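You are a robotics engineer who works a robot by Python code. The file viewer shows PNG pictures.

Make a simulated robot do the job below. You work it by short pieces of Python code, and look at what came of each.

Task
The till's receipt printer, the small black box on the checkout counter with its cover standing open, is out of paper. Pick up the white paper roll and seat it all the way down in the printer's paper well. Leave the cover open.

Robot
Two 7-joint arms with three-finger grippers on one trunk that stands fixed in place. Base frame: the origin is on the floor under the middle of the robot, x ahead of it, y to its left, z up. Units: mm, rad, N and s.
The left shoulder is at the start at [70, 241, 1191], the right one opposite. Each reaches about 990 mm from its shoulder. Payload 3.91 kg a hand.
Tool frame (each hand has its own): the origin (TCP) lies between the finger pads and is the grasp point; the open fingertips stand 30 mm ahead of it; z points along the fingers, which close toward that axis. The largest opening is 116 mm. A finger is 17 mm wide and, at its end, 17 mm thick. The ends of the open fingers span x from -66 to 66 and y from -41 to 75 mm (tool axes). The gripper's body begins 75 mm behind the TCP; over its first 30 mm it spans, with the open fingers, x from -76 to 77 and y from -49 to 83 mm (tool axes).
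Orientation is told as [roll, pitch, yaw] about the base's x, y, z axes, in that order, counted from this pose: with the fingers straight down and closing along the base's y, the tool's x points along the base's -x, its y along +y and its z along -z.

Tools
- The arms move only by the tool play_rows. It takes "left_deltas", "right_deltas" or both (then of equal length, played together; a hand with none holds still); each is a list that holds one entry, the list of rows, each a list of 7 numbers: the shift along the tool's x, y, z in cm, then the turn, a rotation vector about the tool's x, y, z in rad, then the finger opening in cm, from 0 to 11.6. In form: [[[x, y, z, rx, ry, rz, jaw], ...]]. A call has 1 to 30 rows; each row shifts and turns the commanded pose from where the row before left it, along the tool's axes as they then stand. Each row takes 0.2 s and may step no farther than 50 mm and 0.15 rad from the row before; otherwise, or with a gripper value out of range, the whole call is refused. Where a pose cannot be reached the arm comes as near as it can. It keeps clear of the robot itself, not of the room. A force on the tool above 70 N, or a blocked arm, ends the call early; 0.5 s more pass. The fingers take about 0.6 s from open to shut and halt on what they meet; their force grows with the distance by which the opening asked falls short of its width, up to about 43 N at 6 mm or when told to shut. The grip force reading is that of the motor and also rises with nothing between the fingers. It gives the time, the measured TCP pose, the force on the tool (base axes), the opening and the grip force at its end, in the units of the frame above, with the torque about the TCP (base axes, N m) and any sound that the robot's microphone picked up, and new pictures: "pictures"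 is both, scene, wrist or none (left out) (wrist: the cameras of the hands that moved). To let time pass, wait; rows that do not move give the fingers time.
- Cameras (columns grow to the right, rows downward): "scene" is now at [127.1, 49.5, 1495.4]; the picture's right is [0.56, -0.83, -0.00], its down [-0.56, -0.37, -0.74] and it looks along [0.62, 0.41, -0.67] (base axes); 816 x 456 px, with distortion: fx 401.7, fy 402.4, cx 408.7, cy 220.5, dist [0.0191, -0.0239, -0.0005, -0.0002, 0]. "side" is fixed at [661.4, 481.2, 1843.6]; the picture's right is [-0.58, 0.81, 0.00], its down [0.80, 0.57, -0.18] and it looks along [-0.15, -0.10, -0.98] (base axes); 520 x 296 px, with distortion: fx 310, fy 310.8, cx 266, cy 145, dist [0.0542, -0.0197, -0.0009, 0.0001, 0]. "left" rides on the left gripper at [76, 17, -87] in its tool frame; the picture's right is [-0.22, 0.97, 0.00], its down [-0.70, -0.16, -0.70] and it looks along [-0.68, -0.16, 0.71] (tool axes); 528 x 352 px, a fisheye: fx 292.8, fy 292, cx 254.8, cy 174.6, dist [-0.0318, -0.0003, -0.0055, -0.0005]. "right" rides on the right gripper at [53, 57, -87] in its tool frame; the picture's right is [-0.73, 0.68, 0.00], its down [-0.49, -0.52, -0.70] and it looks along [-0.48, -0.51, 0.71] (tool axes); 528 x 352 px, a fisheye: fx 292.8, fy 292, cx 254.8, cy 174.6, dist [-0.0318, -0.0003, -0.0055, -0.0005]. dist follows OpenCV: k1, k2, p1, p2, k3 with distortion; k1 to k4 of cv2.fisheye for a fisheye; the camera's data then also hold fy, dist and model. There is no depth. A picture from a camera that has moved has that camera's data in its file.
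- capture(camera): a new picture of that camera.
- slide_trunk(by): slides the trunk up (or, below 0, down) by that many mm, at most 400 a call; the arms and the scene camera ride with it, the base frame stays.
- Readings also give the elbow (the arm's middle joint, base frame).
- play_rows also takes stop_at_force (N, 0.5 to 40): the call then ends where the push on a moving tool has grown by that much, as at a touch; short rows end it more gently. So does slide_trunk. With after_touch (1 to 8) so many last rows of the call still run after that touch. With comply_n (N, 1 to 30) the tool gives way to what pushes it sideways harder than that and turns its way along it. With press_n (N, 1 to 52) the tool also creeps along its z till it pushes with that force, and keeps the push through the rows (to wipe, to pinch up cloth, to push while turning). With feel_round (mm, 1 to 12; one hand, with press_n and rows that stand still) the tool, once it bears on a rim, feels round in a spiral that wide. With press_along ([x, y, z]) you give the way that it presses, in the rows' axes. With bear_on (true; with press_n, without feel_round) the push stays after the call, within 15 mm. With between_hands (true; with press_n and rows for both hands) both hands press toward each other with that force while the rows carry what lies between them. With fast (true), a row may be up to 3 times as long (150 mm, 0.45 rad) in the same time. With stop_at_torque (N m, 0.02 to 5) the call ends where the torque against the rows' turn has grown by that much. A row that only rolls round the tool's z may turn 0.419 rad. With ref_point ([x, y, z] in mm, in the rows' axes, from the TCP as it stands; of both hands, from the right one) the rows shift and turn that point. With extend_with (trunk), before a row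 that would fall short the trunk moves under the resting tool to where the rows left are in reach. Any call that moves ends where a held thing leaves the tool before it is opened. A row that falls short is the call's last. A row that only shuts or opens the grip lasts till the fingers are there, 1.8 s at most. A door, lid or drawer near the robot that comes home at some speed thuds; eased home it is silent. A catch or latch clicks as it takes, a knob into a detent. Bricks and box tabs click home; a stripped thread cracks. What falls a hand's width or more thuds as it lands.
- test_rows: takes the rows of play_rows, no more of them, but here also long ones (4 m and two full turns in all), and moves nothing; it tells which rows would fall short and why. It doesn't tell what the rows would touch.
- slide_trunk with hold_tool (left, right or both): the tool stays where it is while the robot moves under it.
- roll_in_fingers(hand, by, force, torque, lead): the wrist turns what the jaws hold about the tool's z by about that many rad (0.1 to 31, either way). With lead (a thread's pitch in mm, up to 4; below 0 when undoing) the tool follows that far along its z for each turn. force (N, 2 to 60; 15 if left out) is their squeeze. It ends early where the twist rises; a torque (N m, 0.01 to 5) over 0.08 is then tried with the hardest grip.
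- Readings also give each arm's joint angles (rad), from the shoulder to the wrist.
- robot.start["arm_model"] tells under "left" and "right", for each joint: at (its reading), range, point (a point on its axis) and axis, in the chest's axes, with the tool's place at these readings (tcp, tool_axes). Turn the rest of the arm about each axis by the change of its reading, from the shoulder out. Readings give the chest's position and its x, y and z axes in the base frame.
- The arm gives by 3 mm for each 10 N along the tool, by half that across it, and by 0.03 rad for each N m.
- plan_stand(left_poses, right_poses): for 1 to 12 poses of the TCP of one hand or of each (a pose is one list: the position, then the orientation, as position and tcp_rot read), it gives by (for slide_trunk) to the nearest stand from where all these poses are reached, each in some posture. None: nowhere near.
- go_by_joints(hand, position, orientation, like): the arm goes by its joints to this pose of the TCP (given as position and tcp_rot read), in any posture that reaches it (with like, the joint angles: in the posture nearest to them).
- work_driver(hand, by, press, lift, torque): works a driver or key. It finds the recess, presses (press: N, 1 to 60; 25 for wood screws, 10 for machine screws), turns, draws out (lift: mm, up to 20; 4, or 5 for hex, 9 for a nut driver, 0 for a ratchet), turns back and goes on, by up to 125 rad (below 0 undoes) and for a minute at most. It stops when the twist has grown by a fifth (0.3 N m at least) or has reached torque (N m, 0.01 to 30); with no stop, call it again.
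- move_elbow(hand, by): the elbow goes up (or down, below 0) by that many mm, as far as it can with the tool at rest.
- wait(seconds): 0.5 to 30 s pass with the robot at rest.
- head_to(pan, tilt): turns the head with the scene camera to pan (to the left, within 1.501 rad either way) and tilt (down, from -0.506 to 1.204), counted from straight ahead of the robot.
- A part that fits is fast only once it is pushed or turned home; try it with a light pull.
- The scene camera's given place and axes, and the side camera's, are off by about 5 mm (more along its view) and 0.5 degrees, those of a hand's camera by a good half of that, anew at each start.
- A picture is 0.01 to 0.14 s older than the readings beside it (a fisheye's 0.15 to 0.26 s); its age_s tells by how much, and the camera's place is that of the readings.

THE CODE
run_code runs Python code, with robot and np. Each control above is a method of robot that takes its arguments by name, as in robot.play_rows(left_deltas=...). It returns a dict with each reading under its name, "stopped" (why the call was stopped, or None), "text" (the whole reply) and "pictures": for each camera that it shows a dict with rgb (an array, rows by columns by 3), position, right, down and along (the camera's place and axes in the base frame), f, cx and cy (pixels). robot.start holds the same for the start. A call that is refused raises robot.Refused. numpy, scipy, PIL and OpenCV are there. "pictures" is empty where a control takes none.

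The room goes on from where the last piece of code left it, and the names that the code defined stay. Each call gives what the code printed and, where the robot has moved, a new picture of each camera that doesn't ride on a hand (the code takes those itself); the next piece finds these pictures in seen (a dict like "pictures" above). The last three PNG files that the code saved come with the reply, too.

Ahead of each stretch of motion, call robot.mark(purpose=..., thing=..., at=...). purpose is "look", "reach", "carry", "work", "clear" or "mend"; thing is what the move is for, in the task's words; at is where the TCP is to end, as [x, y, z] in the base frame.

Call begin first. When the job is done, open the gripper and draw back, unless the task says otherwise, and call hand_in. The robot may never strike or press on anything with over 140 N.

Request:
begin()

```text
The code runs in /workdir/runs/start0.
time: 0.0
left_position: [457.9, 544.6, 1075.4]
left_tcp_rot: [0.0, 0.0, 0.0]
left_contact_force: [-0.5, 0.0, 0.3]
left_torque: [-0.02, 0.01, -0.02]
left_width: 116.1
left_finger_force: 0.0
left_joint angles: [2.73, 0.091, -0.737, 1.881, 0.555, -1.061, -0.6]
left_elbow: [238.3, 296.0, 1517.2]
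right_position: [435.9, 18.6, 1084.5]
right_tcp_rot: [0.0, 0.002, 0.0]
right_contact_force: [-0.8, 0.0, -0.2]
right_torque: [-0.01, 0.0, -0.01]
right_width: 115.9
right_finger_force: 0.1
right_joint angles: [2.169, 0.419, 1.307, 2.023, 1.587, 1.611, -2.147]
right_elbow: [365.5, -360.5, 1378.8]
trunk travel left (down, up): [-728.0, 112.0]
chest position: [3.7, 0.4, 1190.0]
chest axes: [[1.0, 0.0002, -0.0035], [-0.0002, 1.0, -0.0011], [0.0035, 0.0011, 1.0]]
head pan, tilt: [0.588, 0.731]
at 0 s; pictures: scene, side
```

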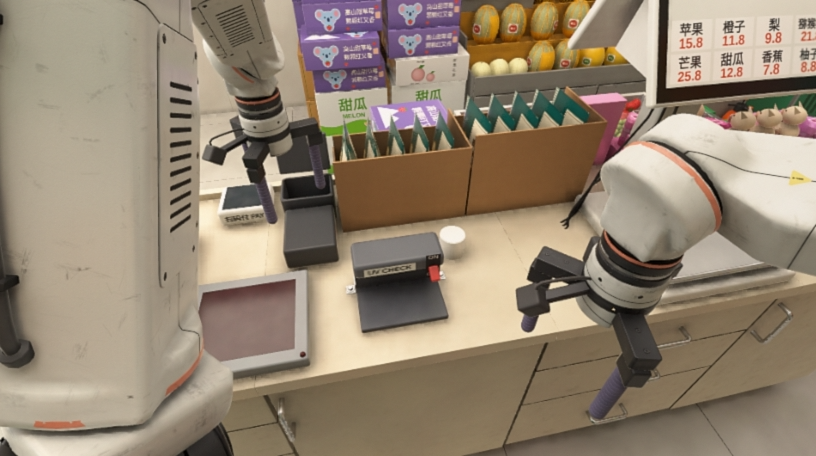

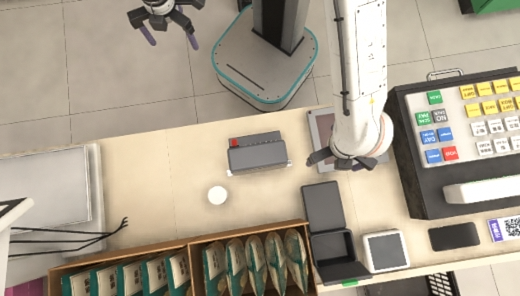

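```python
from PIL import Image
import cv2
print(robot.start.keys())
print(robot.start['arm_model'])
P=robot.start['pictures']
for k,v in P.items():
    print(k,{a:b for a,b in v.items() if a!='rgb'})
def up(rgb,box,s,name):
    im=Image.fromarray(rgb).crop(box)
    im=im.resize((im.width*s,im.height*s),Image.BICUBIC); im.save(name)
up(P['scene']['rgb'],(240,110,500,350),4,'a.png')
up(P['side']['rgb'],(190,120,420,296),5,'b.png')
L=robot.capture(camera='left')
print(L['text'])
up(L['pictures']['left']['rgb'],(0,0,528,352),2,'c.png')
```

```text
dict_keys(['stopped', 'text', 'time', 'left_position', 'left_tcp_rot', 'left_contact_force', 'left_torque', 'left_width', 'left_finger_force', 'left_joint angles', 'left_elbow', 'right_position', 'right_tcp_rot', 'right_contact_force', 'right_torque', 'right_width', 'right_finger_force', 'right_joint angles', 'right_elbow', 'trunk travel left (down, up)', 'chest position', 'chest axes', 'head pan, tilt', 'pictures', 'arm_model'])
{'left': {'at': [2.72917, 0.09023, -0.73688, 1.88112, 0.55554, -1.06116, -0.59987], 'range': [[-1.15192, 2.96706], [-0.40143, 2.56563], [-2.56563, 2.56563], [0.03491, 2.51327], [-2.86234, 2.86234], [-2.86234, 2.86234], [-3.00197, 3.00197]], 'point': [[65.8, 163.8, 0.8], [65.8, 239.7, 0.9], [109.8, 249.6, 102.3], [233.7, 294.4, 327.8], [315.2, 380.0, 276.3], [448.6, 541.9, 114.1], [449.0, 542.0, 59.1]], 'axis': [[0.0, -1.0, -0.0011], [-0.9175, -0.0004, 0.3977], [-0.3961, -0.089, -0.9139], [-0.6431, 0.7373, 0.2069], [-0.5031, -0.6105, 0.6117], [0.4851, -0.7157, 0.5024], [-0.0068, -0.0015, 1.0]], 'slides': [False, False, False, False, False, False, False], 'tcp': [450.2, 542.2, -110.9], 'tool_axes': [[-1.0, 0.0005, -0.0068], [0.0005, 1.0, 0.0015], [0.0068, 0.0015, -1.0]]}, 'right': {'at': [2.16875, 0.41818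, 1.30812, 2.02231, 1.58598, 1.61164, -2.14658], 'range': [[-1.15192, 2.96706], [-0.40143, 2.56563], [-2.56563, 2.56563], [0.03491, 2.51327], [-2.86234, 2.86234], [-2.86234, 2.86234], [-3.00197, 3.00197]], 'point': [[65.8, -166.4, 0.4], [65.8, -242.3, 0.3], [149.5, -287.4, 57.7], [360.0, -364.1, 191.9], [400.5, -242.3, 180.0], [425.5, 15.3, 122.3], [425.8, 15.4, 67.3]], 'axis': [[0.0, -1.0, -0.0011], [0.5659, 0.0009, -0.8245], [0.7534, -0.4067, 0.5167], [-0.4595, 0.2364, 0.8561], [0.0944, 0.9715, -0.2175], [-0.7235, 0.4725, -0.5034], [0.0055, 0.0016, -1.0]], 'slides': [False, False, False, False, False, False, False], 'tcp': [426.7, 15.6, -102.7], 'tool_axes': [[-1.0, 0.0003, -0.0055], [0.0003, 1.0, 0.0016], [0.0055, 0.0016, -1.0]]}}
scene {'position': array([ 127.1,   49.5, 1495.4]), 'right': array([ 0.5557, -0.8314, -0.0011]), 'down': array([-0.5581, -0.3721, -0.7417]), 'along': array([ 0.6162,  0.4127, -0.6708]), 'f': 401.7, 'cx': 408.7, 'cy': 220.5, 'fy': 402.4, 'dist': array([ 0.0191, -0.0239, -0.0005, -0.0002,  0.    ]), 'model': 'radial', 'age_s': 0.046}
right {'position': array([ 383.7,   76.3, 1173.8]), 'right': array([ 0.7322,  0.6811, -0.0021]), 'down': array([ 0.4879, -0.5225,  0.6992]), 'along': array([ 0.4752, -0.513 , -0.7148]), 'f': 292.8, 'cx': 254.8, 'cy': 174.6, 'fy': 292.0, 'dist': array([-0.0318, -0.0003, -0.0055, -0.0005]), 'model': 'fisheye', 'age_s': 0.224}
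left {'position': array([ 380.6,  560.4, 1162. ]), 'right': array([ 0.2236,  0.9747, -0.0011]), 'down': array([ 0.6973, -0.1592,  0.6988]), 'along': array([ 0.681 , -0.157 , -0.7153]), 'f': 292.8, 'cx': 254.8, 'cy': 174.6, 'fy': 292.0, 'dist': array([-0.0318, -0.0003, -0.0055, -0.0005]), 'model': 'fisheye', 'age_s': 0.203}
side {'position': array([ 661.4,  481.2, 1843.6]), 'right': array([-0.5811,  0.8138,  0.    ]), 'down': array([ 0.8008,  0.5718, -0.1783]), 'along': array([-0.1451, -0.1036, -0.984 ]), 'f': 310.0, 'cx': 266.0, 'cy': 145.0, 'fy': 310.8, 'dist': array([ 0.0542, -0.0197, -0.0009,  0.0001,  0.    ]), 'model': 'radial', 'age_s': 0.111}
taken
at 0 s; pictures: a.png, b.png, c.png
```

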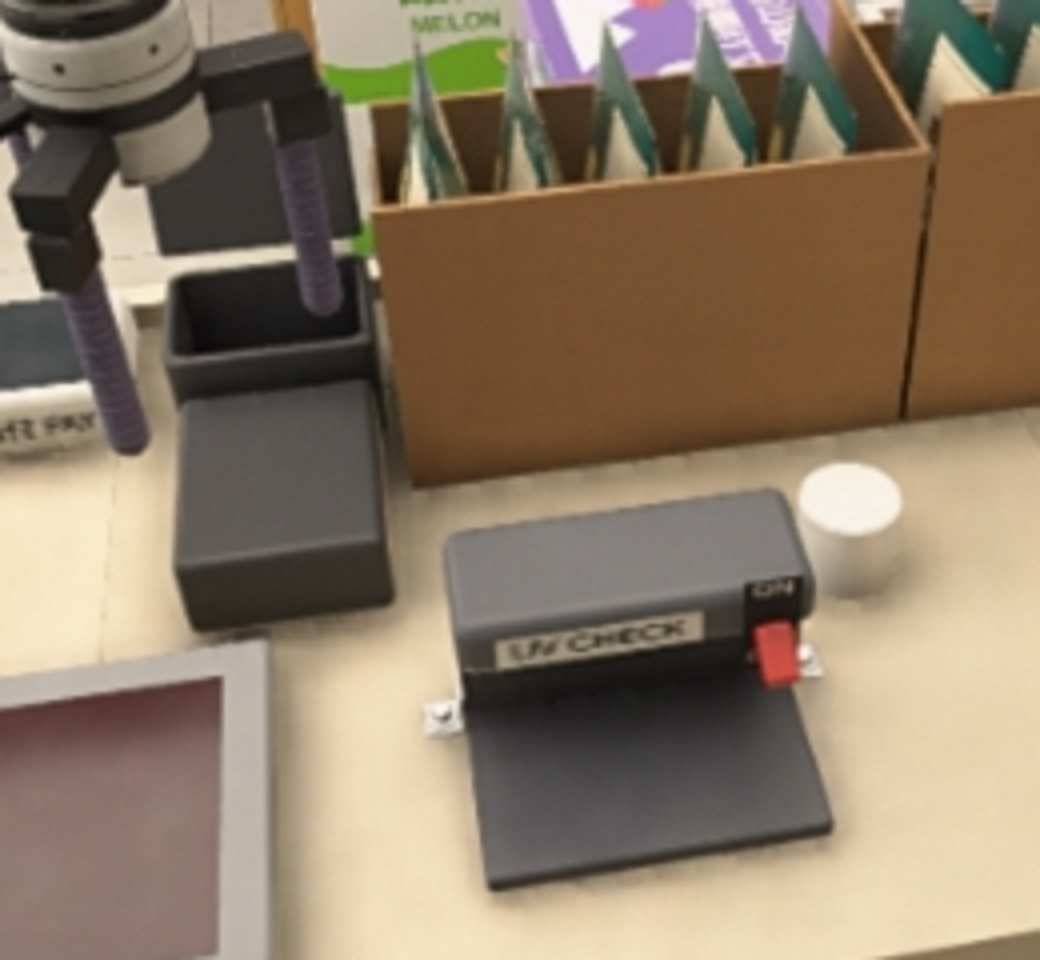

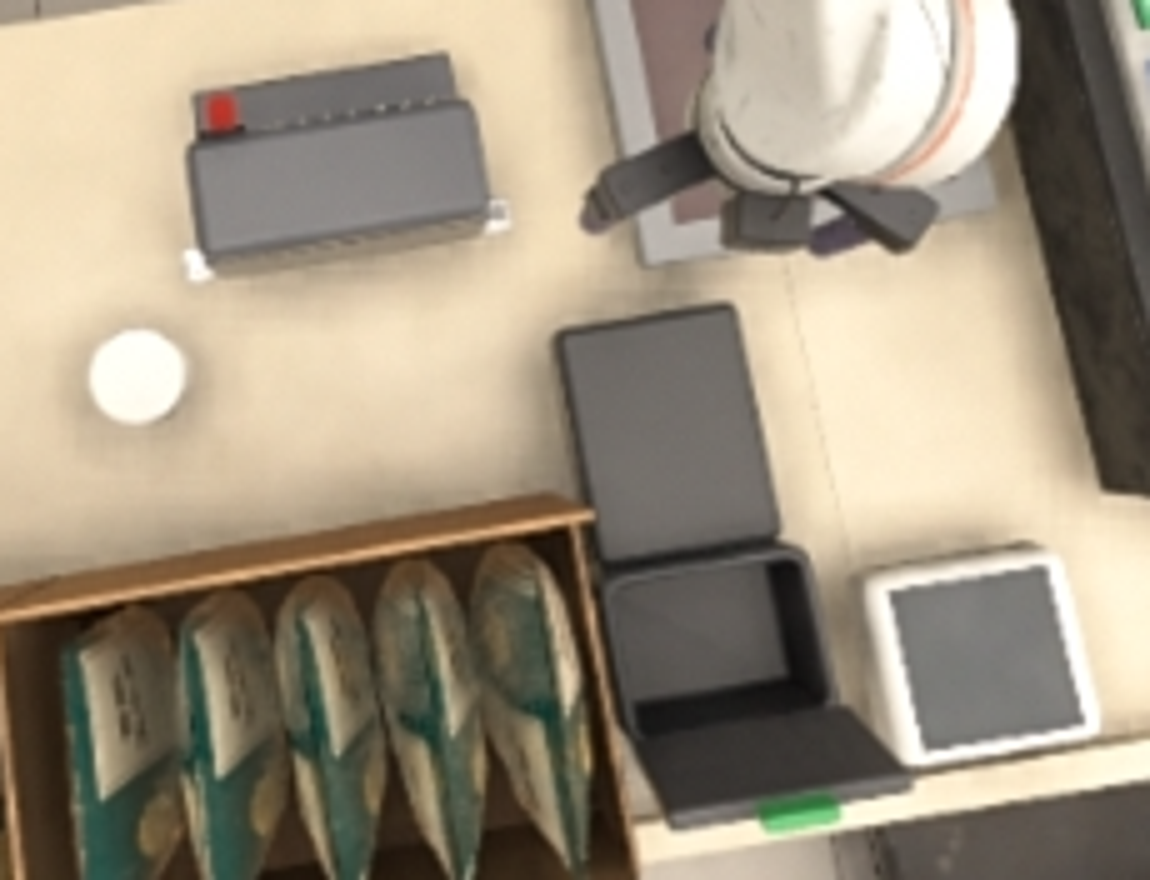

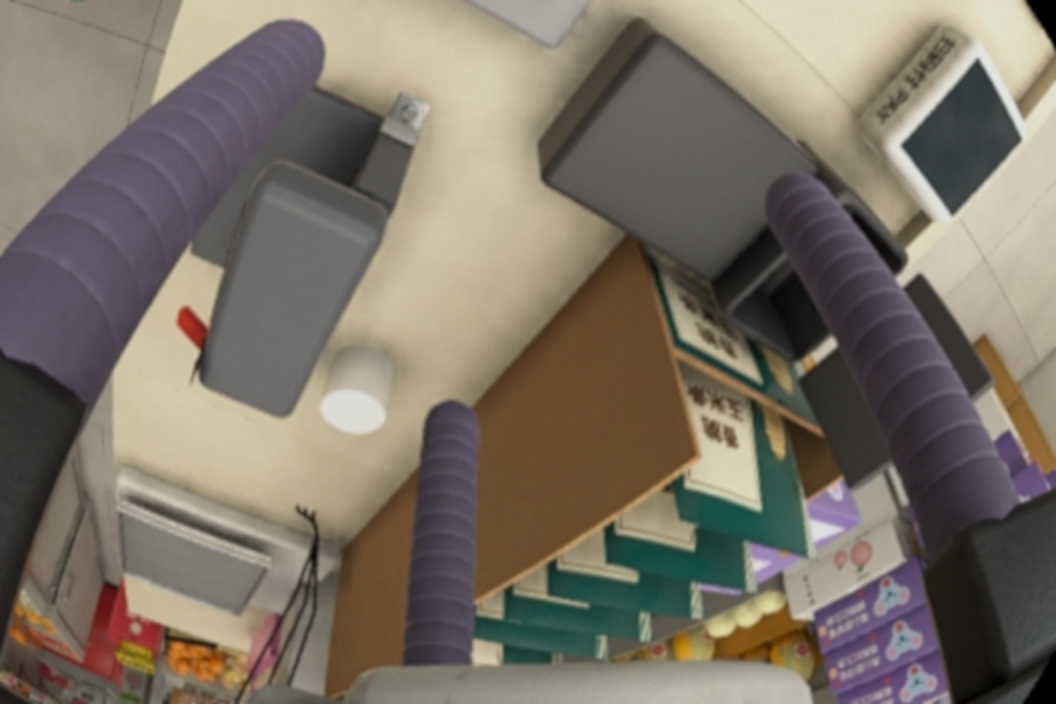

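```python
def ray(c,u,v):
    K=np.array([[c['f'],0,c['cx']],[0,c['fy'],c['cy']],[0,0,1.]])
    p=np.array([[[u,v]]],float)
    if c['model']=='fisheye': q=cv2.fisheye.undistortPoints(p,K,np.array(c['dist'],float))[0,0]
    else: q=cv2.undistortPoints(p,K,np.array(c['dist'],float))[0,0]
    d=q[0]*np.array(c['right'])+q[1]*np.array(c['down'])+np.array(c['along'])
    return np.array(c['position'],float),d/np.linalg.norm(d)
def proj(c,X):
    X=np.atleast_2d(np.array(X,float))
    K=np.array([[c['f'],0,c['cx']],[0,c['fy'],c['cy']],[0,0,1.]])
    R=np.array([c['right'],c['down'],c['along']])
    Y=(X-c['position'])@R.T
    if c['model']=='fisheye': p,_=cv2.fisheye.projectPoints(Y[None],np.zeros(3),np.zeros(3),K,np.array(c['dist'],float))
    else: p,_=cv2.projectPoints(Y,np.zeros(3),np.zeros(3),K,np.array(c['dist'],float))
    return p.reshape(-1,2)
def tri(*obs):
    A=np.zeros((3,3));b=np.zeros(3);rs=[]
    for c,u,v in obs:
        o,d=ray(c,u,v);M=np.eye(3)-np.outer(d,d);A+=M;b+=M@o;rs.append((o,M))
    X=np.linalg.solve(A,b)
    return X.round(1),[round(float(np.linalg.norm(M@(X-o))),1) for o,M in rs]
def onz(c,u,v,z):
    o,d=ray(c,u,v);return (o+d*(z-o[2])/d[2]).round(1)
from PIL import ImageDraw
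def grid(rgb,box,s,name,gamma=1.0,step=10,pts=None):
    a=(255*(rgb/255.)**gamma).astype(np.uint8)
    im=Image.fromarray(a).crop(box)
    im=im.resize((im.width*s,im.height*s),Image.BICUBIC)
    d=ImageDraw.Draw(im)
    for u in range((box[0]//step+1)*step,box[2],step):
        x=(u-box[0]+.5)*s; d.line([(x,0),(x,8)],fill='red'); d.text((x+2,8),str(u),fill='red')
    for v in range((box[1]//step+1)*step,box[3],step):
        y=(v-box[1]+.5)*s; d.line([(0,y),(8,y)],fill='red'); d.text((10,y-4),str(v),fill='red')
    if pts is not None:
        for u,v in pts:
            x=(u-box[0]+.5)*s;y=(v-box[1]+.5)*s
            d.ellipse([x-1.5,y-1.5,x+1.5,y+1.5],fill='lime')
    im.save(name)
S=P['scene'];D=P['side'];LC=L['pictures']['left']
grid(S['rgb'],(260,125,360,275),7,'a.png',0.6)
grid(D['rgb'],(285,170,385,296),8,'b.png',0.6)
grid(LC['rgb'],(250,0,510,260),4,'c.png',0.6)
print('roll top',tri((S,240+850/4-.5,110+498/4-.5),(D,190+137/5-.5,120+377/5-.5),(LC,353/2-.5,412/2-.5)))
```

```text
roll top (array([734.9, 339.2, 844. ]), [5.6, 3.3, 6.3])
at 0 s; pictures: a.png, b.png, c.png
```

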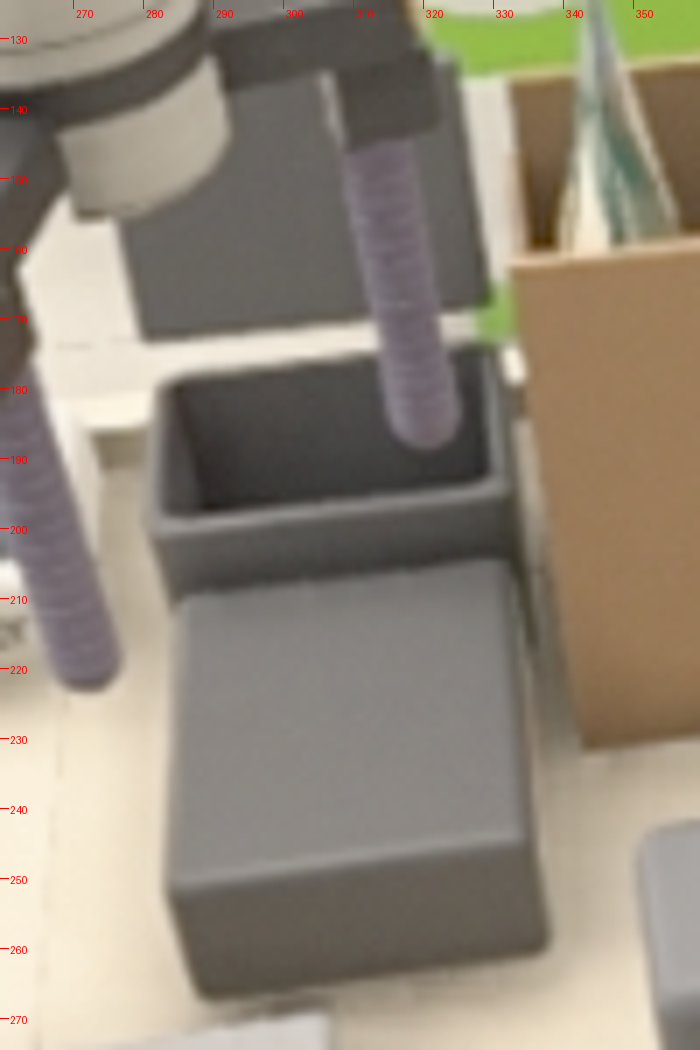

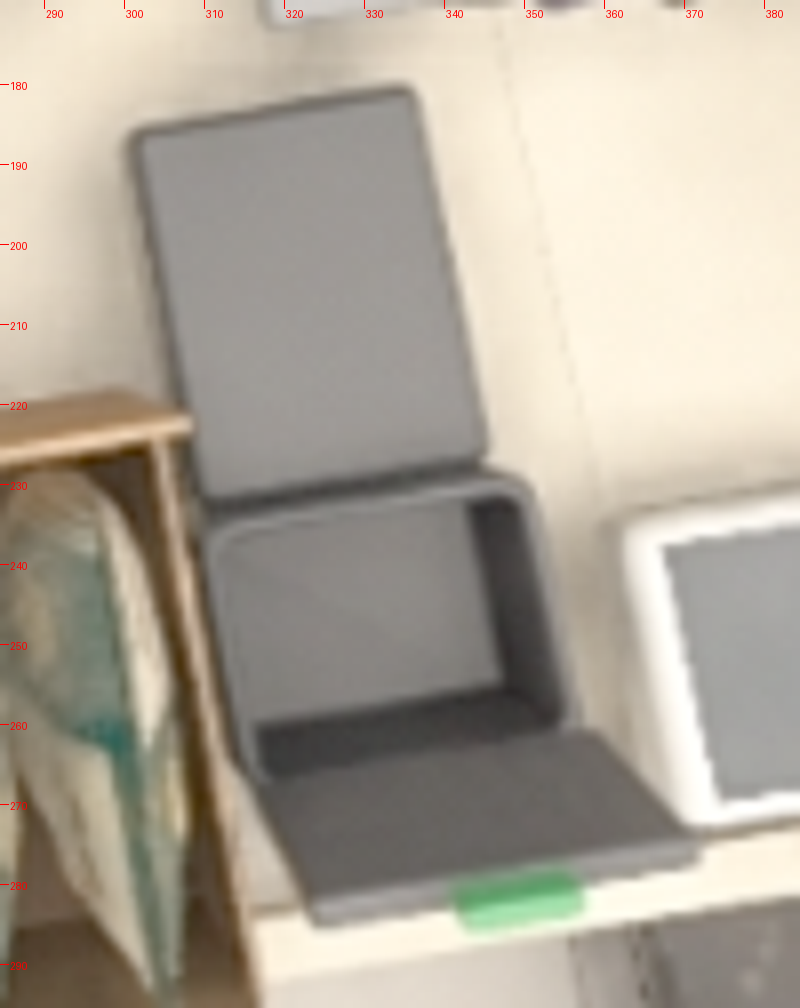

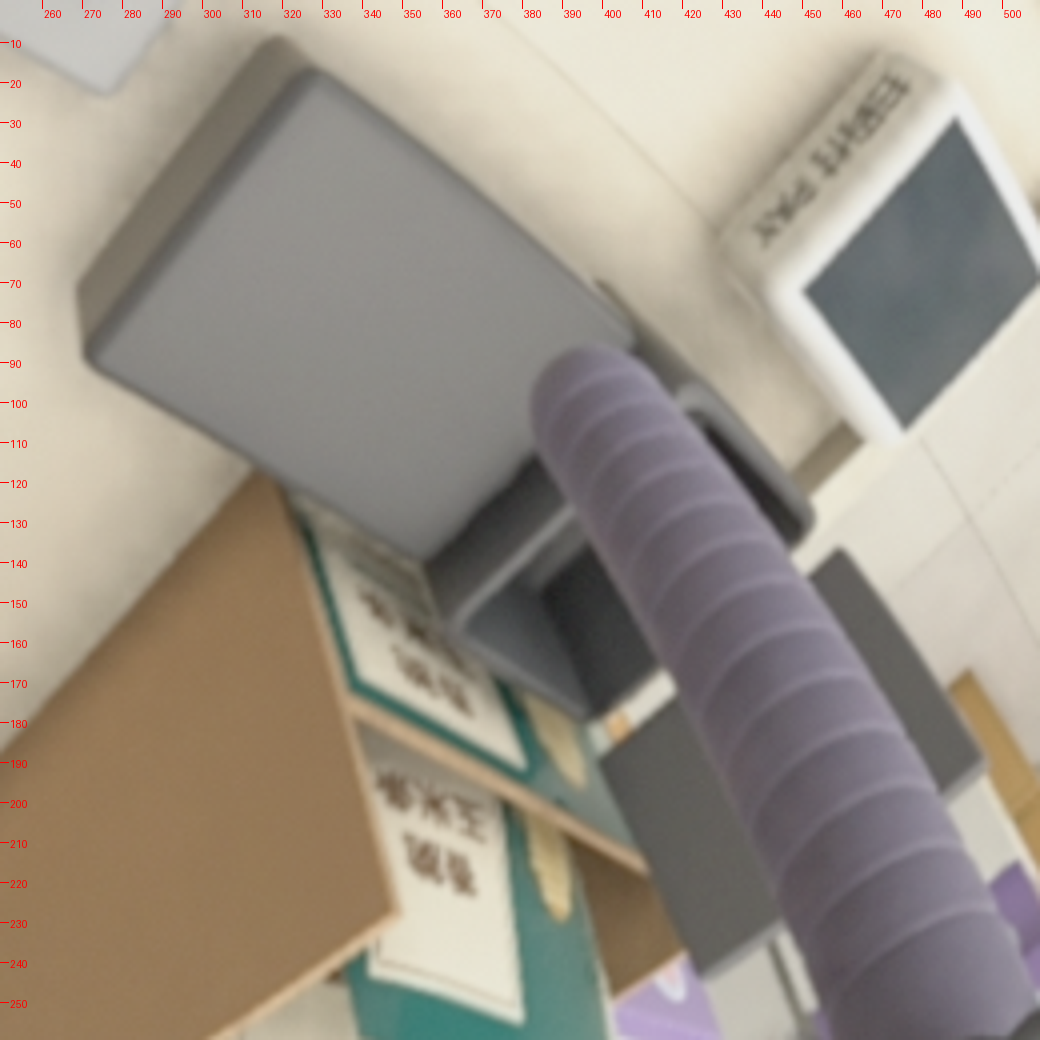

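```python
RC=robot.capture(camera='right')['pictures']['right']
grid(S['rgb'],(335,205,485,345),7,'a.png',0.8)
grid(D['rgb'],(195,120,325,230),8,'b.png',1.3)
grid(LC['rgb'],(70,20,260,240),5,'c.png',1)
```

```text
at 0 s; pictures: a.png, b.png, c.png
```

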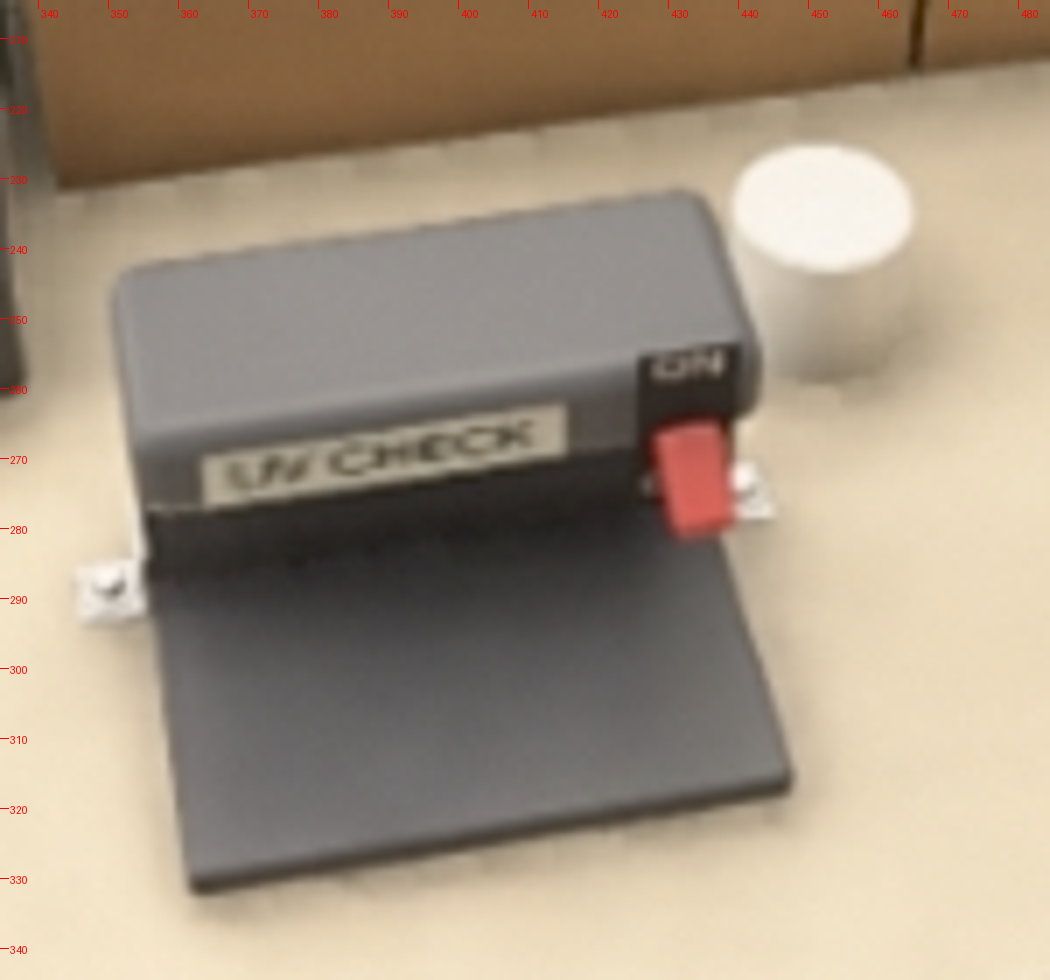

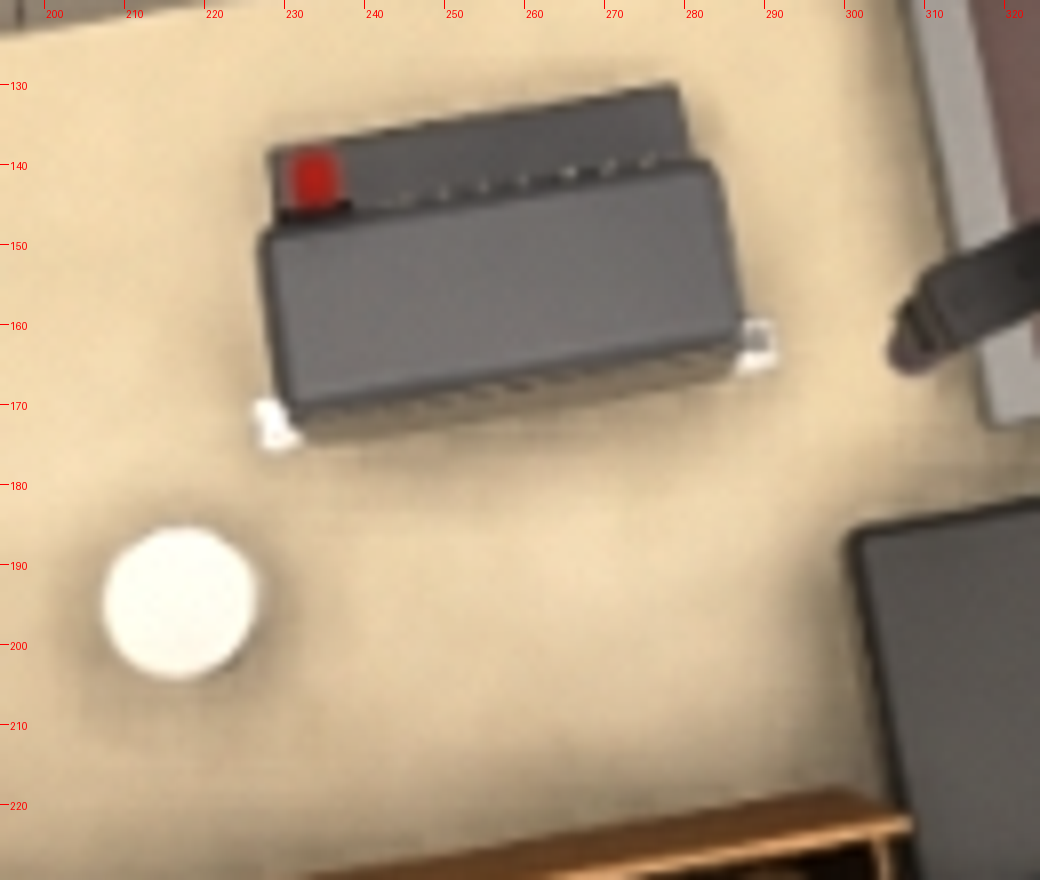

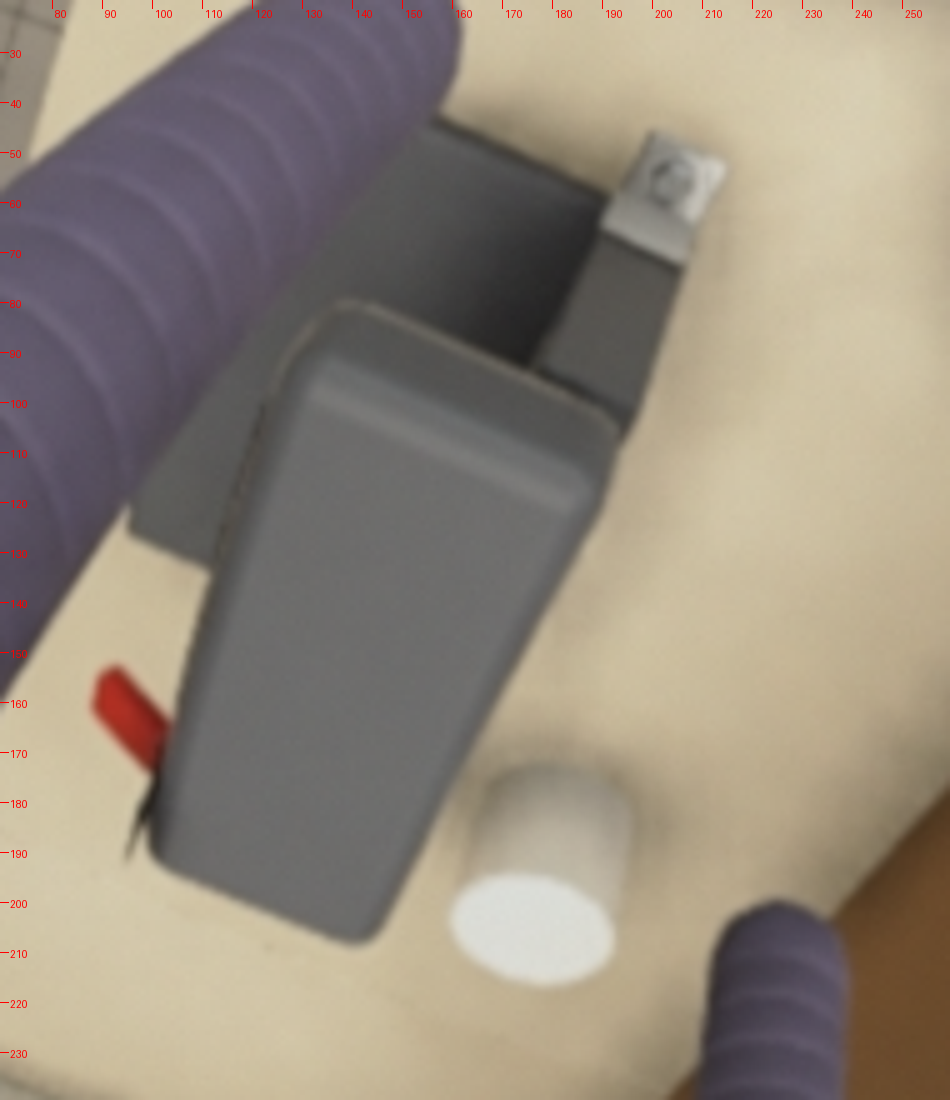

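```python
grid(RC['rgb'],(0,0,528,352),2,'a.png',1,step=50)
grid(D['rgb'],(0,0,520,296),3,'b.png',1,step=20)
grid(S['rgb'],(0,0,816,456),2,'c.png',1,step=50)
```

```text
at 0 s; pictures: a.png, b.png, c.png
```

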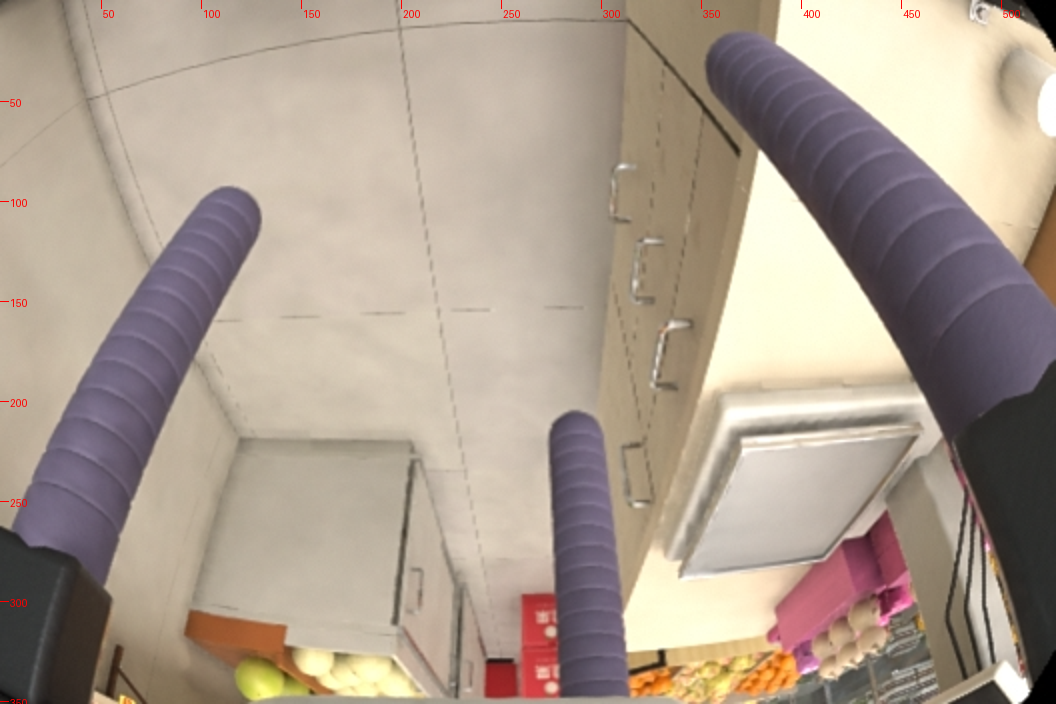

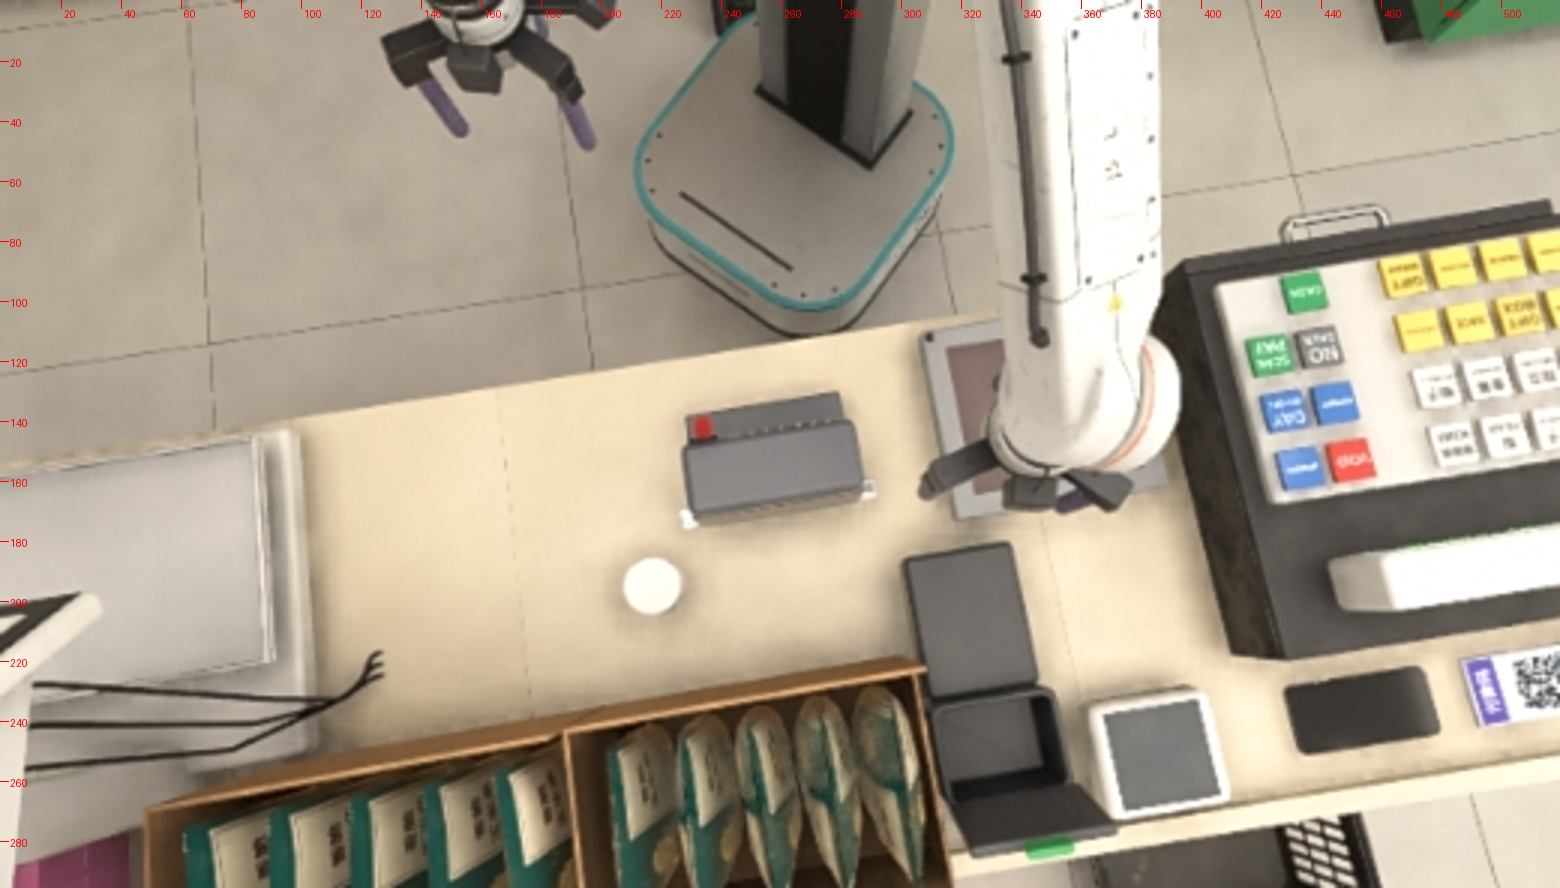

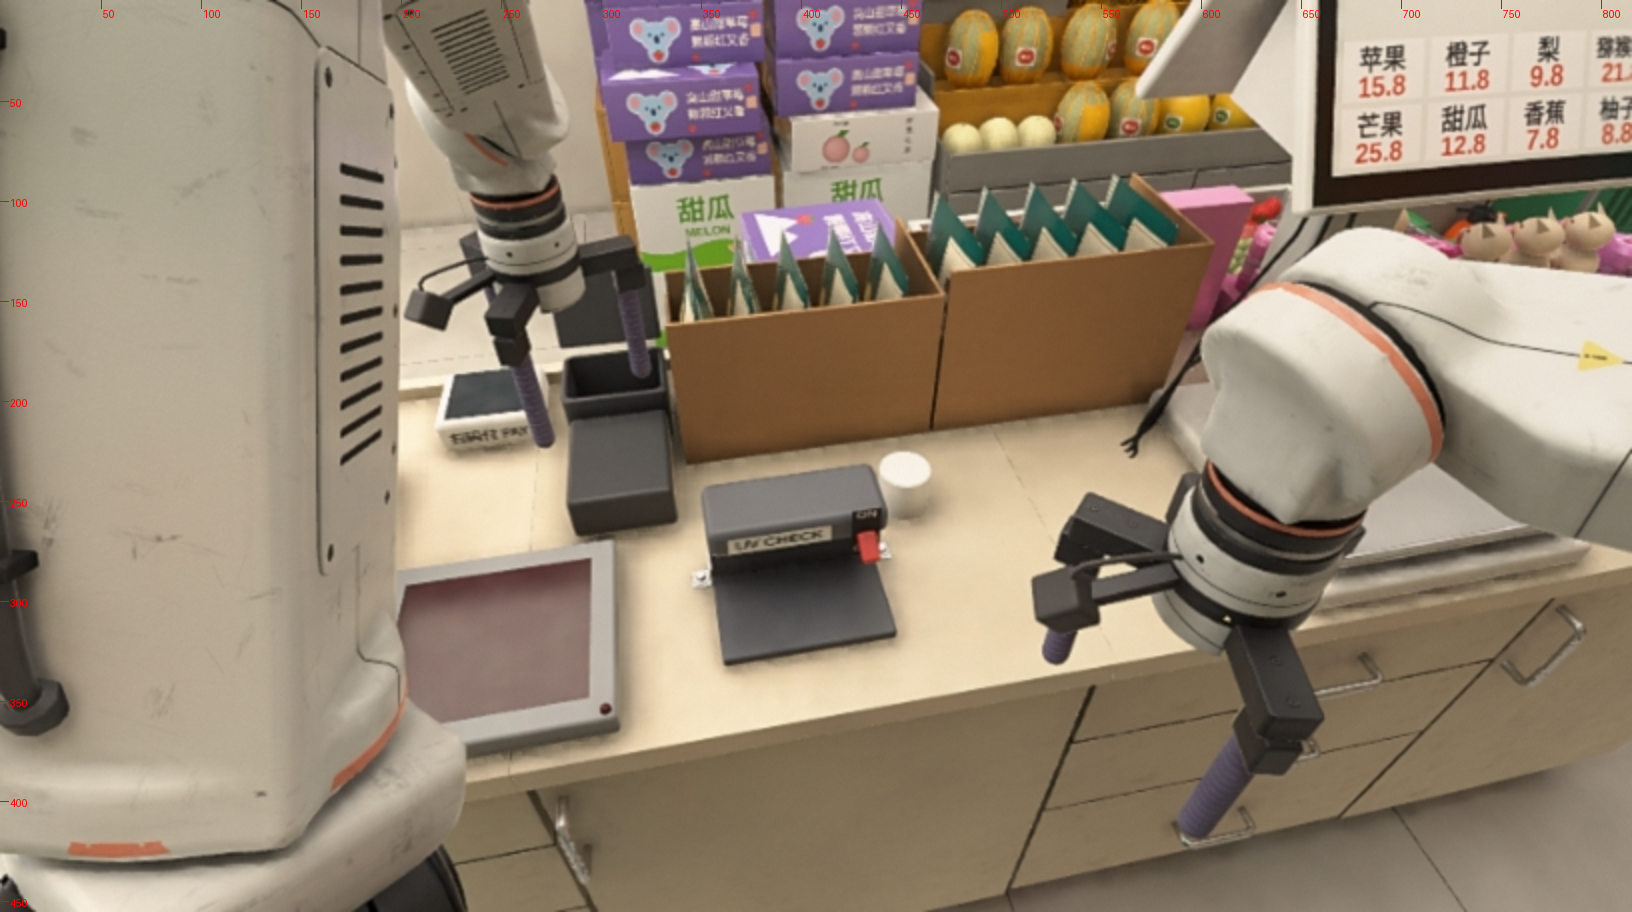

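```python
from scipy.optimize import least_squares
from scipy.spatial.transform import Rotation as Rot
feats={
'roll':{'S':(452.1,234.1),'D':(217,194.9),'L':(176.1,205.3)},
'screw':{'S':(349.9,288.1),'D':(289.25,162.1),'L':(204.1,55.7)},
'uvfr':{'S':(447.6,315.2),'D':(227.9,138.1),'L':(94.7,126.5)},
'uvfl':{'S':(361.4,329.6),'D':(279.3,129.8)},
'boxTFL':{'S':(332.5,161.6),'D':(308.5,222.6),'L':(349.5,227.7)},
'boxBFL':{'S':(342.8,231.6),'D':(300.1,218)},
'scan':{'S':(306.5,269.2),'D':(317.8,172.9),'L':(276.5,23.7)},
'payFR':{'D':(367.1,238),'L':(450,72.3)},
'payBR':{'D':(374,269.7),'L':(475.5,107.3)},
'payFL':{'S':(221.7,208.5),'D':(399.1,232.3),'L':(488.5,28.5)},
'led':{'S':(302.2,354),'D':(309.4,112)},
'covTL':{'D':(372,275.5),'L':(495,189)},
'covTR':{'D':(323.3,283),'L':(424,243.5)},
'covBL':{'S':(280,173.5),'D':(359,260.5),'L':(459.7,136)},
'covBR':{'S':(329.8,168.3),'L':(398.8,190)},
}
cams0={'S':S,'D':D,'L':LC}
def adj(c,p):
    R=Rot.from_rotvec(p[3:]).as_matrix();d=dict(c)
    d['position']=np.array(c['position'])+p[:3]
    for k in('right','down','along'): d[k]=R@np.array(c[k])
    return d
names=list(feats)
X0=np.array([tri(*[(cams0[k],*uv) for k,uv in feats[n].items()])[0] for n in names])
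sig={'S':(4,.007),'D':(4,.007),'L':(2.2,.004)}
def res(x):
    r=[];cs={}
    for i,k in enumerate(cams0):
        p=x[6*i:6*i+6];cs[k]=adj(cams0[k],p);r+=list(p[:3]/sig[k][0])+list(p[3:]/sig[k][1])
    X=x[18:].reshape(-1,3)
    for n,Xi in zip(names,X):
        for k,uv in feats[n].items(): r+=list((proj(cs[k],Xi)[0]-uv)/0.5)
    return np.array(r)
sol=least_squares(res,np.r_[np.zeros(18),X0.ravel()],x_scale='jac',loss='soft_l1')
print(sol.cost,sol.x[:18].reshape(3,6).round(4))
C={k:adj(cams0[k],sol.x[6*i:6*i+6]) for i,k in enumerate(cams0)}
for n,a,b in zip(names,X0,sol.x[18:].reshape(-1,3)): print(n,a,b.round(1),[ (proj(C[k],b)[0]-uv).round(1) for k,uv in feats[n].items()])
```

```text
8.537769846353367 [[-7.9705e+00 -2.3900e-01  4.0780e-01 -2.8000e-03  2.2000e-03  8.2000e-03]
 [-1.3127e+00 -1.0245e+00 -1.4609e+00 -1.7000e-03  6.9000e-03  3.2000e-03]
 [ 1.9487e+00  3.7790e-01  2.9500e-01  7.0000e-04 -8.0000e-04 -6.0000e-04]]
roll [735.  339.2 843.5] [726.7 340.9 846.1] [array([0.1, 0.1]), array([ 0.1, -0.1]), array([0.1, 0.1])]
screw [507.8 465.4 796.1] [501.6 464.7 796.5] [array([ 0. , -0.2]), array([-0.5, -0. ]), array([ 0. , -0.2])]
uvfr [561.8 249.5 804.1] [556.  250.3 804.7] [array([ 0.3, -0.1]), array([0.4, 0.1]), array([-0. , -0.1])]
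uvfl [441.1 376.  806.4] [430.9 374.2 804.9] [array([-0.1,  0. ]), array([-0.2,  0. ])]
boxTFL [643.8 602.6 995.9] [633.7 601.5 998.7] [array([-0.3,  0.2]), array([-0.1,  0.1]), array([-0. ,  0.1])]
boxBFL [642.4 600.4 793.3] [631.3 600.2 790. ] [array([-0.2,  0. ]), array([-0.3,  0. ])]
scan [483.3 565.7 815.6] [475.6 565.6 816.2] [array([-0.1,  0.4]), array([ 0.9, -0.2]), array([0. , 0.4])]
payFR [566.5 807.3 820.1] [559.5 797.5 836.9] [array([ 0.1, -0. ]), array([-0.1,  0. ])]
payBR [633.5 873.1 822.9] [625.2 862.9 837.2] [array([ 0.3, -0. ]), array([-0.2,  0.1])]
payFL [496.4 867.8 839. ] [488.4 865.9 839.2] [array([-0. ,  0.2]), array([-0.4,  0. ]), array([0.3, 0. ])]
led [334.3 425.9 822.6] [323.6 423.6 821.1] [array([-0.1, -0. ]), array([-0.1,  0. ])]
covTL [653.4 816.9 975.3] [646.1 809.6 982.5] [array([-0.3,  0. ]), array([ 0.1, -0. ])]
covTR [743.5 723.1 977.2] [734.6 718.5 983.5] [array([0., 0.]), array([-0.,  0.])]
covBL [641.6 798.9 887. ] [631.  794.8 891.5] [array([ 0.3, -0.2]), array([ 0.4, -0.1]), array([-0.1, -0.1])]
covBR [745.2 716.8 875.9] [718.3 704.7 893.4] [array([ 0. , -0.4]), array([-0.1, -0.2])]
at 0 s; pictures: none, as the robot has not moved
```

```python
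Sa,Da,La=C['S'],C['D'],C['L']
sa=lambda x,y:(Sa,260+x/7-.5,125+y/7-.5)
da=lambda x,y:(Da,285+x/8-.5,170+y/8-.5)
la=lambda x,y:(La,250+x/4-.5,y/4-.5)
# printer frame
o=np.array([633.7,601.5,0]);ang=np.radians(44.3)
eb=np.array([np.cos(ang),np.sin(ang),0]);el=np.array([-np.sin(ang),np.cos(ang),0])
def pf(X): X=np.array(X)-o; return np.array([X@eb,X@el,X[2]]).round(1)
def fp(b,l,z): return o+b*eb+l*el+np.array([0,0,z])
for n,obs in {
 'in FL':[sa(163,520),da(522,490),la(680,410)],
 'in FR':[sa(495,482),da(213,541),la(465,626)],
 'in BR':[sa(487,346),da(262,778),la(592,715)],
 'in BL':[sa(170,385),da(566,728),la(795,540)],
 'blk FL':[sa(170,890),da(413,90),la(313,68)],
 'blk FR':[sa(526,838),da(138,136),la(92,360)],
 'blk BL':[sa(182,597),da(490,460),la(637,335)],
 'blk BR':[sa(507,560),da(205,503),la(425,565)],
 }.items():
    X,e=tri(*obs);print(n,X,e,pf(X))
for n,b in zip(names,sol.x[18:].reshape(-1,3)): print(n,pf(b))
for z in (790,795,800,810,820): print(z,pf(onz(*da(503,685),z)),pf(onz(*da(256,724),z)),pf(onz(*da(466,502),z)))
# roll
def circ(c,r,z,n=24): t=np.linspace(0,2*np.pi,n,endpoint=False); return np.c_[c[0]+r*np.cos(t),c[1]+r*np.sin(t),np.full(n,z)]
rc=(726.7,340.9)
pts=np.r_[circ(rc,30,846),circ(rc,30,790)]
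grid(S['rgb'],(430,215,480,270),14,'a.png',1,pts=proj(Sa,pts))
grid(D['rgb'],(195,175,240,215),14,'b.png',1.3,pts=proj(Da,pts))
grid(LC['rgb'],(145,160,210,225),12,'c.png',1,pts=proj(La,pts))
```

```text
in FL [576.9 730.  874.8] [1.7, 2.5, 3.7] [ 49.1 131.6 874.8]
in FR [658.8 652.1 871.8] [0.5, 2.4, 1.9] [ 53.3  18.7 871.8]
in BR [717.9 710.8 871.3] [0.6, 0.1, 0.6] [136.6  19.4 871.3]
in BL [637.5 789.5 873. ] [4.2, 1.6, 4.8] [134.  131.9 873. ]
blk FL [469.2 622.6 844.5] [0.8, 0.3, 1.1] [-103.   130.   844.5]
blk FR [549.  544.1 845.9] [0.5, 0.3, 0.6] [-100.7   18.1  845.9]
blk BL [570.5 725.4 843.2] [1.6, 1.0, 1.9] [ 41.3 132.8 843.2]
blk BR [650.  644.6 845.8] [0.9, 0.8, 1.5] [ 41.8  19.5 845.8]
roll [-115.4 -251.5  846.1]
screw [-190.    -5.6  796.5]
uvfr [-300.9 -197.1  804.7]
uvfl [-303.9  -21.1  804.9]
boxTFL [ -0.   -0.  998.7]
boxBFL [-2.6e+00  7.0e-01  7.9e+02]
scan [-138.2   84.7  816.2]
payFR [ 83.8 192.1 836.9]
payBR [176.5 193.1 837.2]
payFL [ 80.6 290.7 839.2]
led [-346.2   89.3  821.1]
covTL [154.2 140.3 982.5]
covTR [154.   13.3 983.5]
covBL [133.  140.2 891.5]
covBR [132.7  14.7 893.4]
790 [133.1 131.8 790. ] [133.3  31.3 790. ] [ 62.  131.4 790. ]
795 [132.2 130.7 795. ] [132.4  30.6 795. ] [ 61.3 130.3 795. ]
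800 [131.2 129.6 800. ] [131.5  30.  800. ] [ 60.8 129.2 800. ]
810 [129.3 127.4 810. ] [129.6  28.7 810. ] [ 59.5 126.9 810. ]
820 [127.4 125.1 820. ] [127.7  27.4 820. ] [ 58.4 124.7 820. ]
at 0 s; pictures: a.png, b.png, c.png
```

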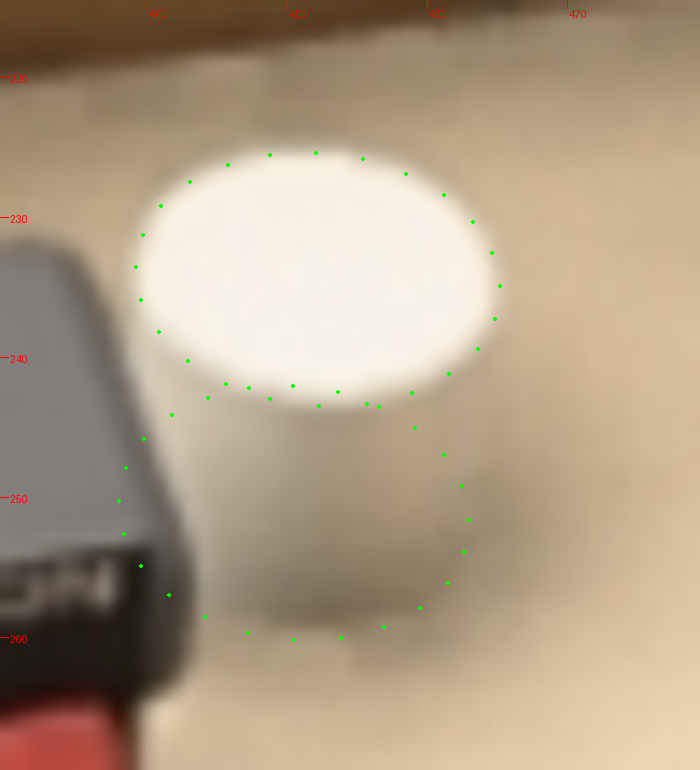

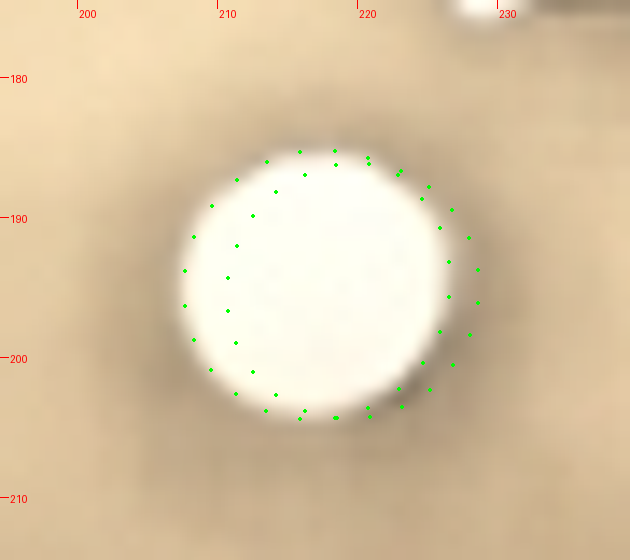

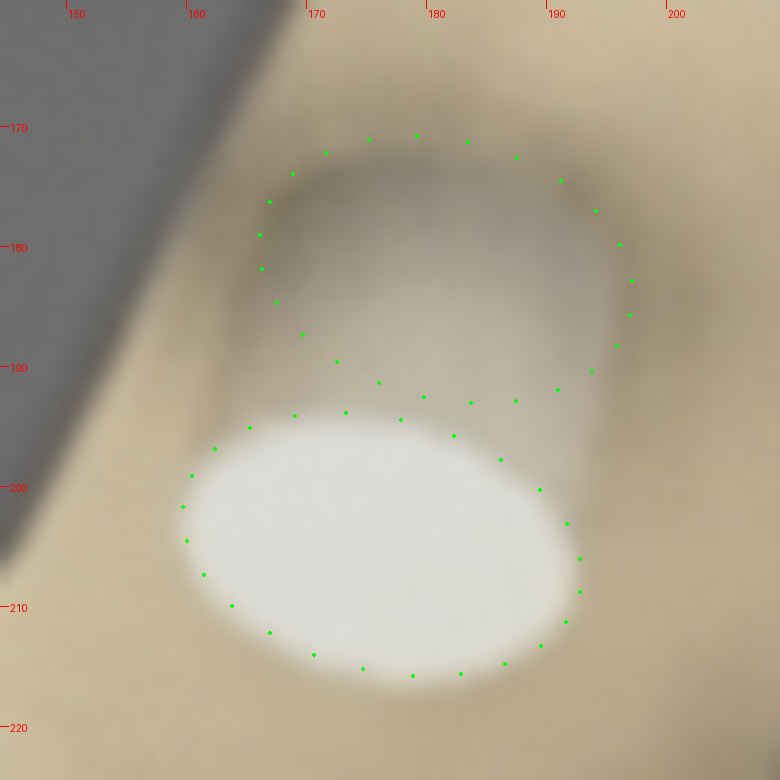

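```python
def Rtool(rpy): return Rot.from_euler('xyz',rpy).as_matrix()@np.diag([-1,1,-1.])
st=robot.start
def toolpts(hand,st,pts): return np.array(st[hand+'_position'])+np.array(pts)@Rtool(st[hand+'_tcp_rot']).T
mp=[]
for a in (90,210,330):
    u=np.array([np.cos(np.radians(a)),np.sin(np.radians(a)),0])
    for z in (30,0,-25,-50,-75,-100,-125): mp.append(66.5*u+[0,0,z])
for z in (-75,-100,-125,-150,-170): mp.append([0,0,z])
grid(S['rgb'],(500,200,700,430),5,'a.png',0.6,pts=proj(Sa,toolpts('right',st,mp+[[53,57,-87]])))
grid(S['rgb'],(190,50,350,235),6,'b.png',0.6,pts=proj(Sa,toolpts('left',st,mp+[[76,17,-87]])))
grid(D['rgb'],(295,95,405,185),9,'c.png',0.7,pts=proj(Da,toolpts('left',st,mp+[[76,17,-87]])))
X,e=tri((Sa,335+697/7-.5,205+195/7-.5),(Da,195+290/8-.5,120+410/8-.5),(La,70+365/5-.5,20+940/5-.5));print('uv top BR',X,e,pf(X))
X,e=tri((Sa,335+125/7-.5,205+275/7-.5),(Da,195+738/8-.5,120+335/8-.5),(La,70+575/5-.5,20+505/5-.5));print('uv top BL',X,e,pf(X))
```

```text
uv top BR [641.7 341.  919.8] [0.4, 0.7, 0.7] [-176.2 -192.   919.8]
uv top BL [521.5 458.6 921.7] [1.1, 2.1, 2.0] [-180.1  -23.9  921.7]
at 0 s; pictures: a.png, b.png, c.png
```

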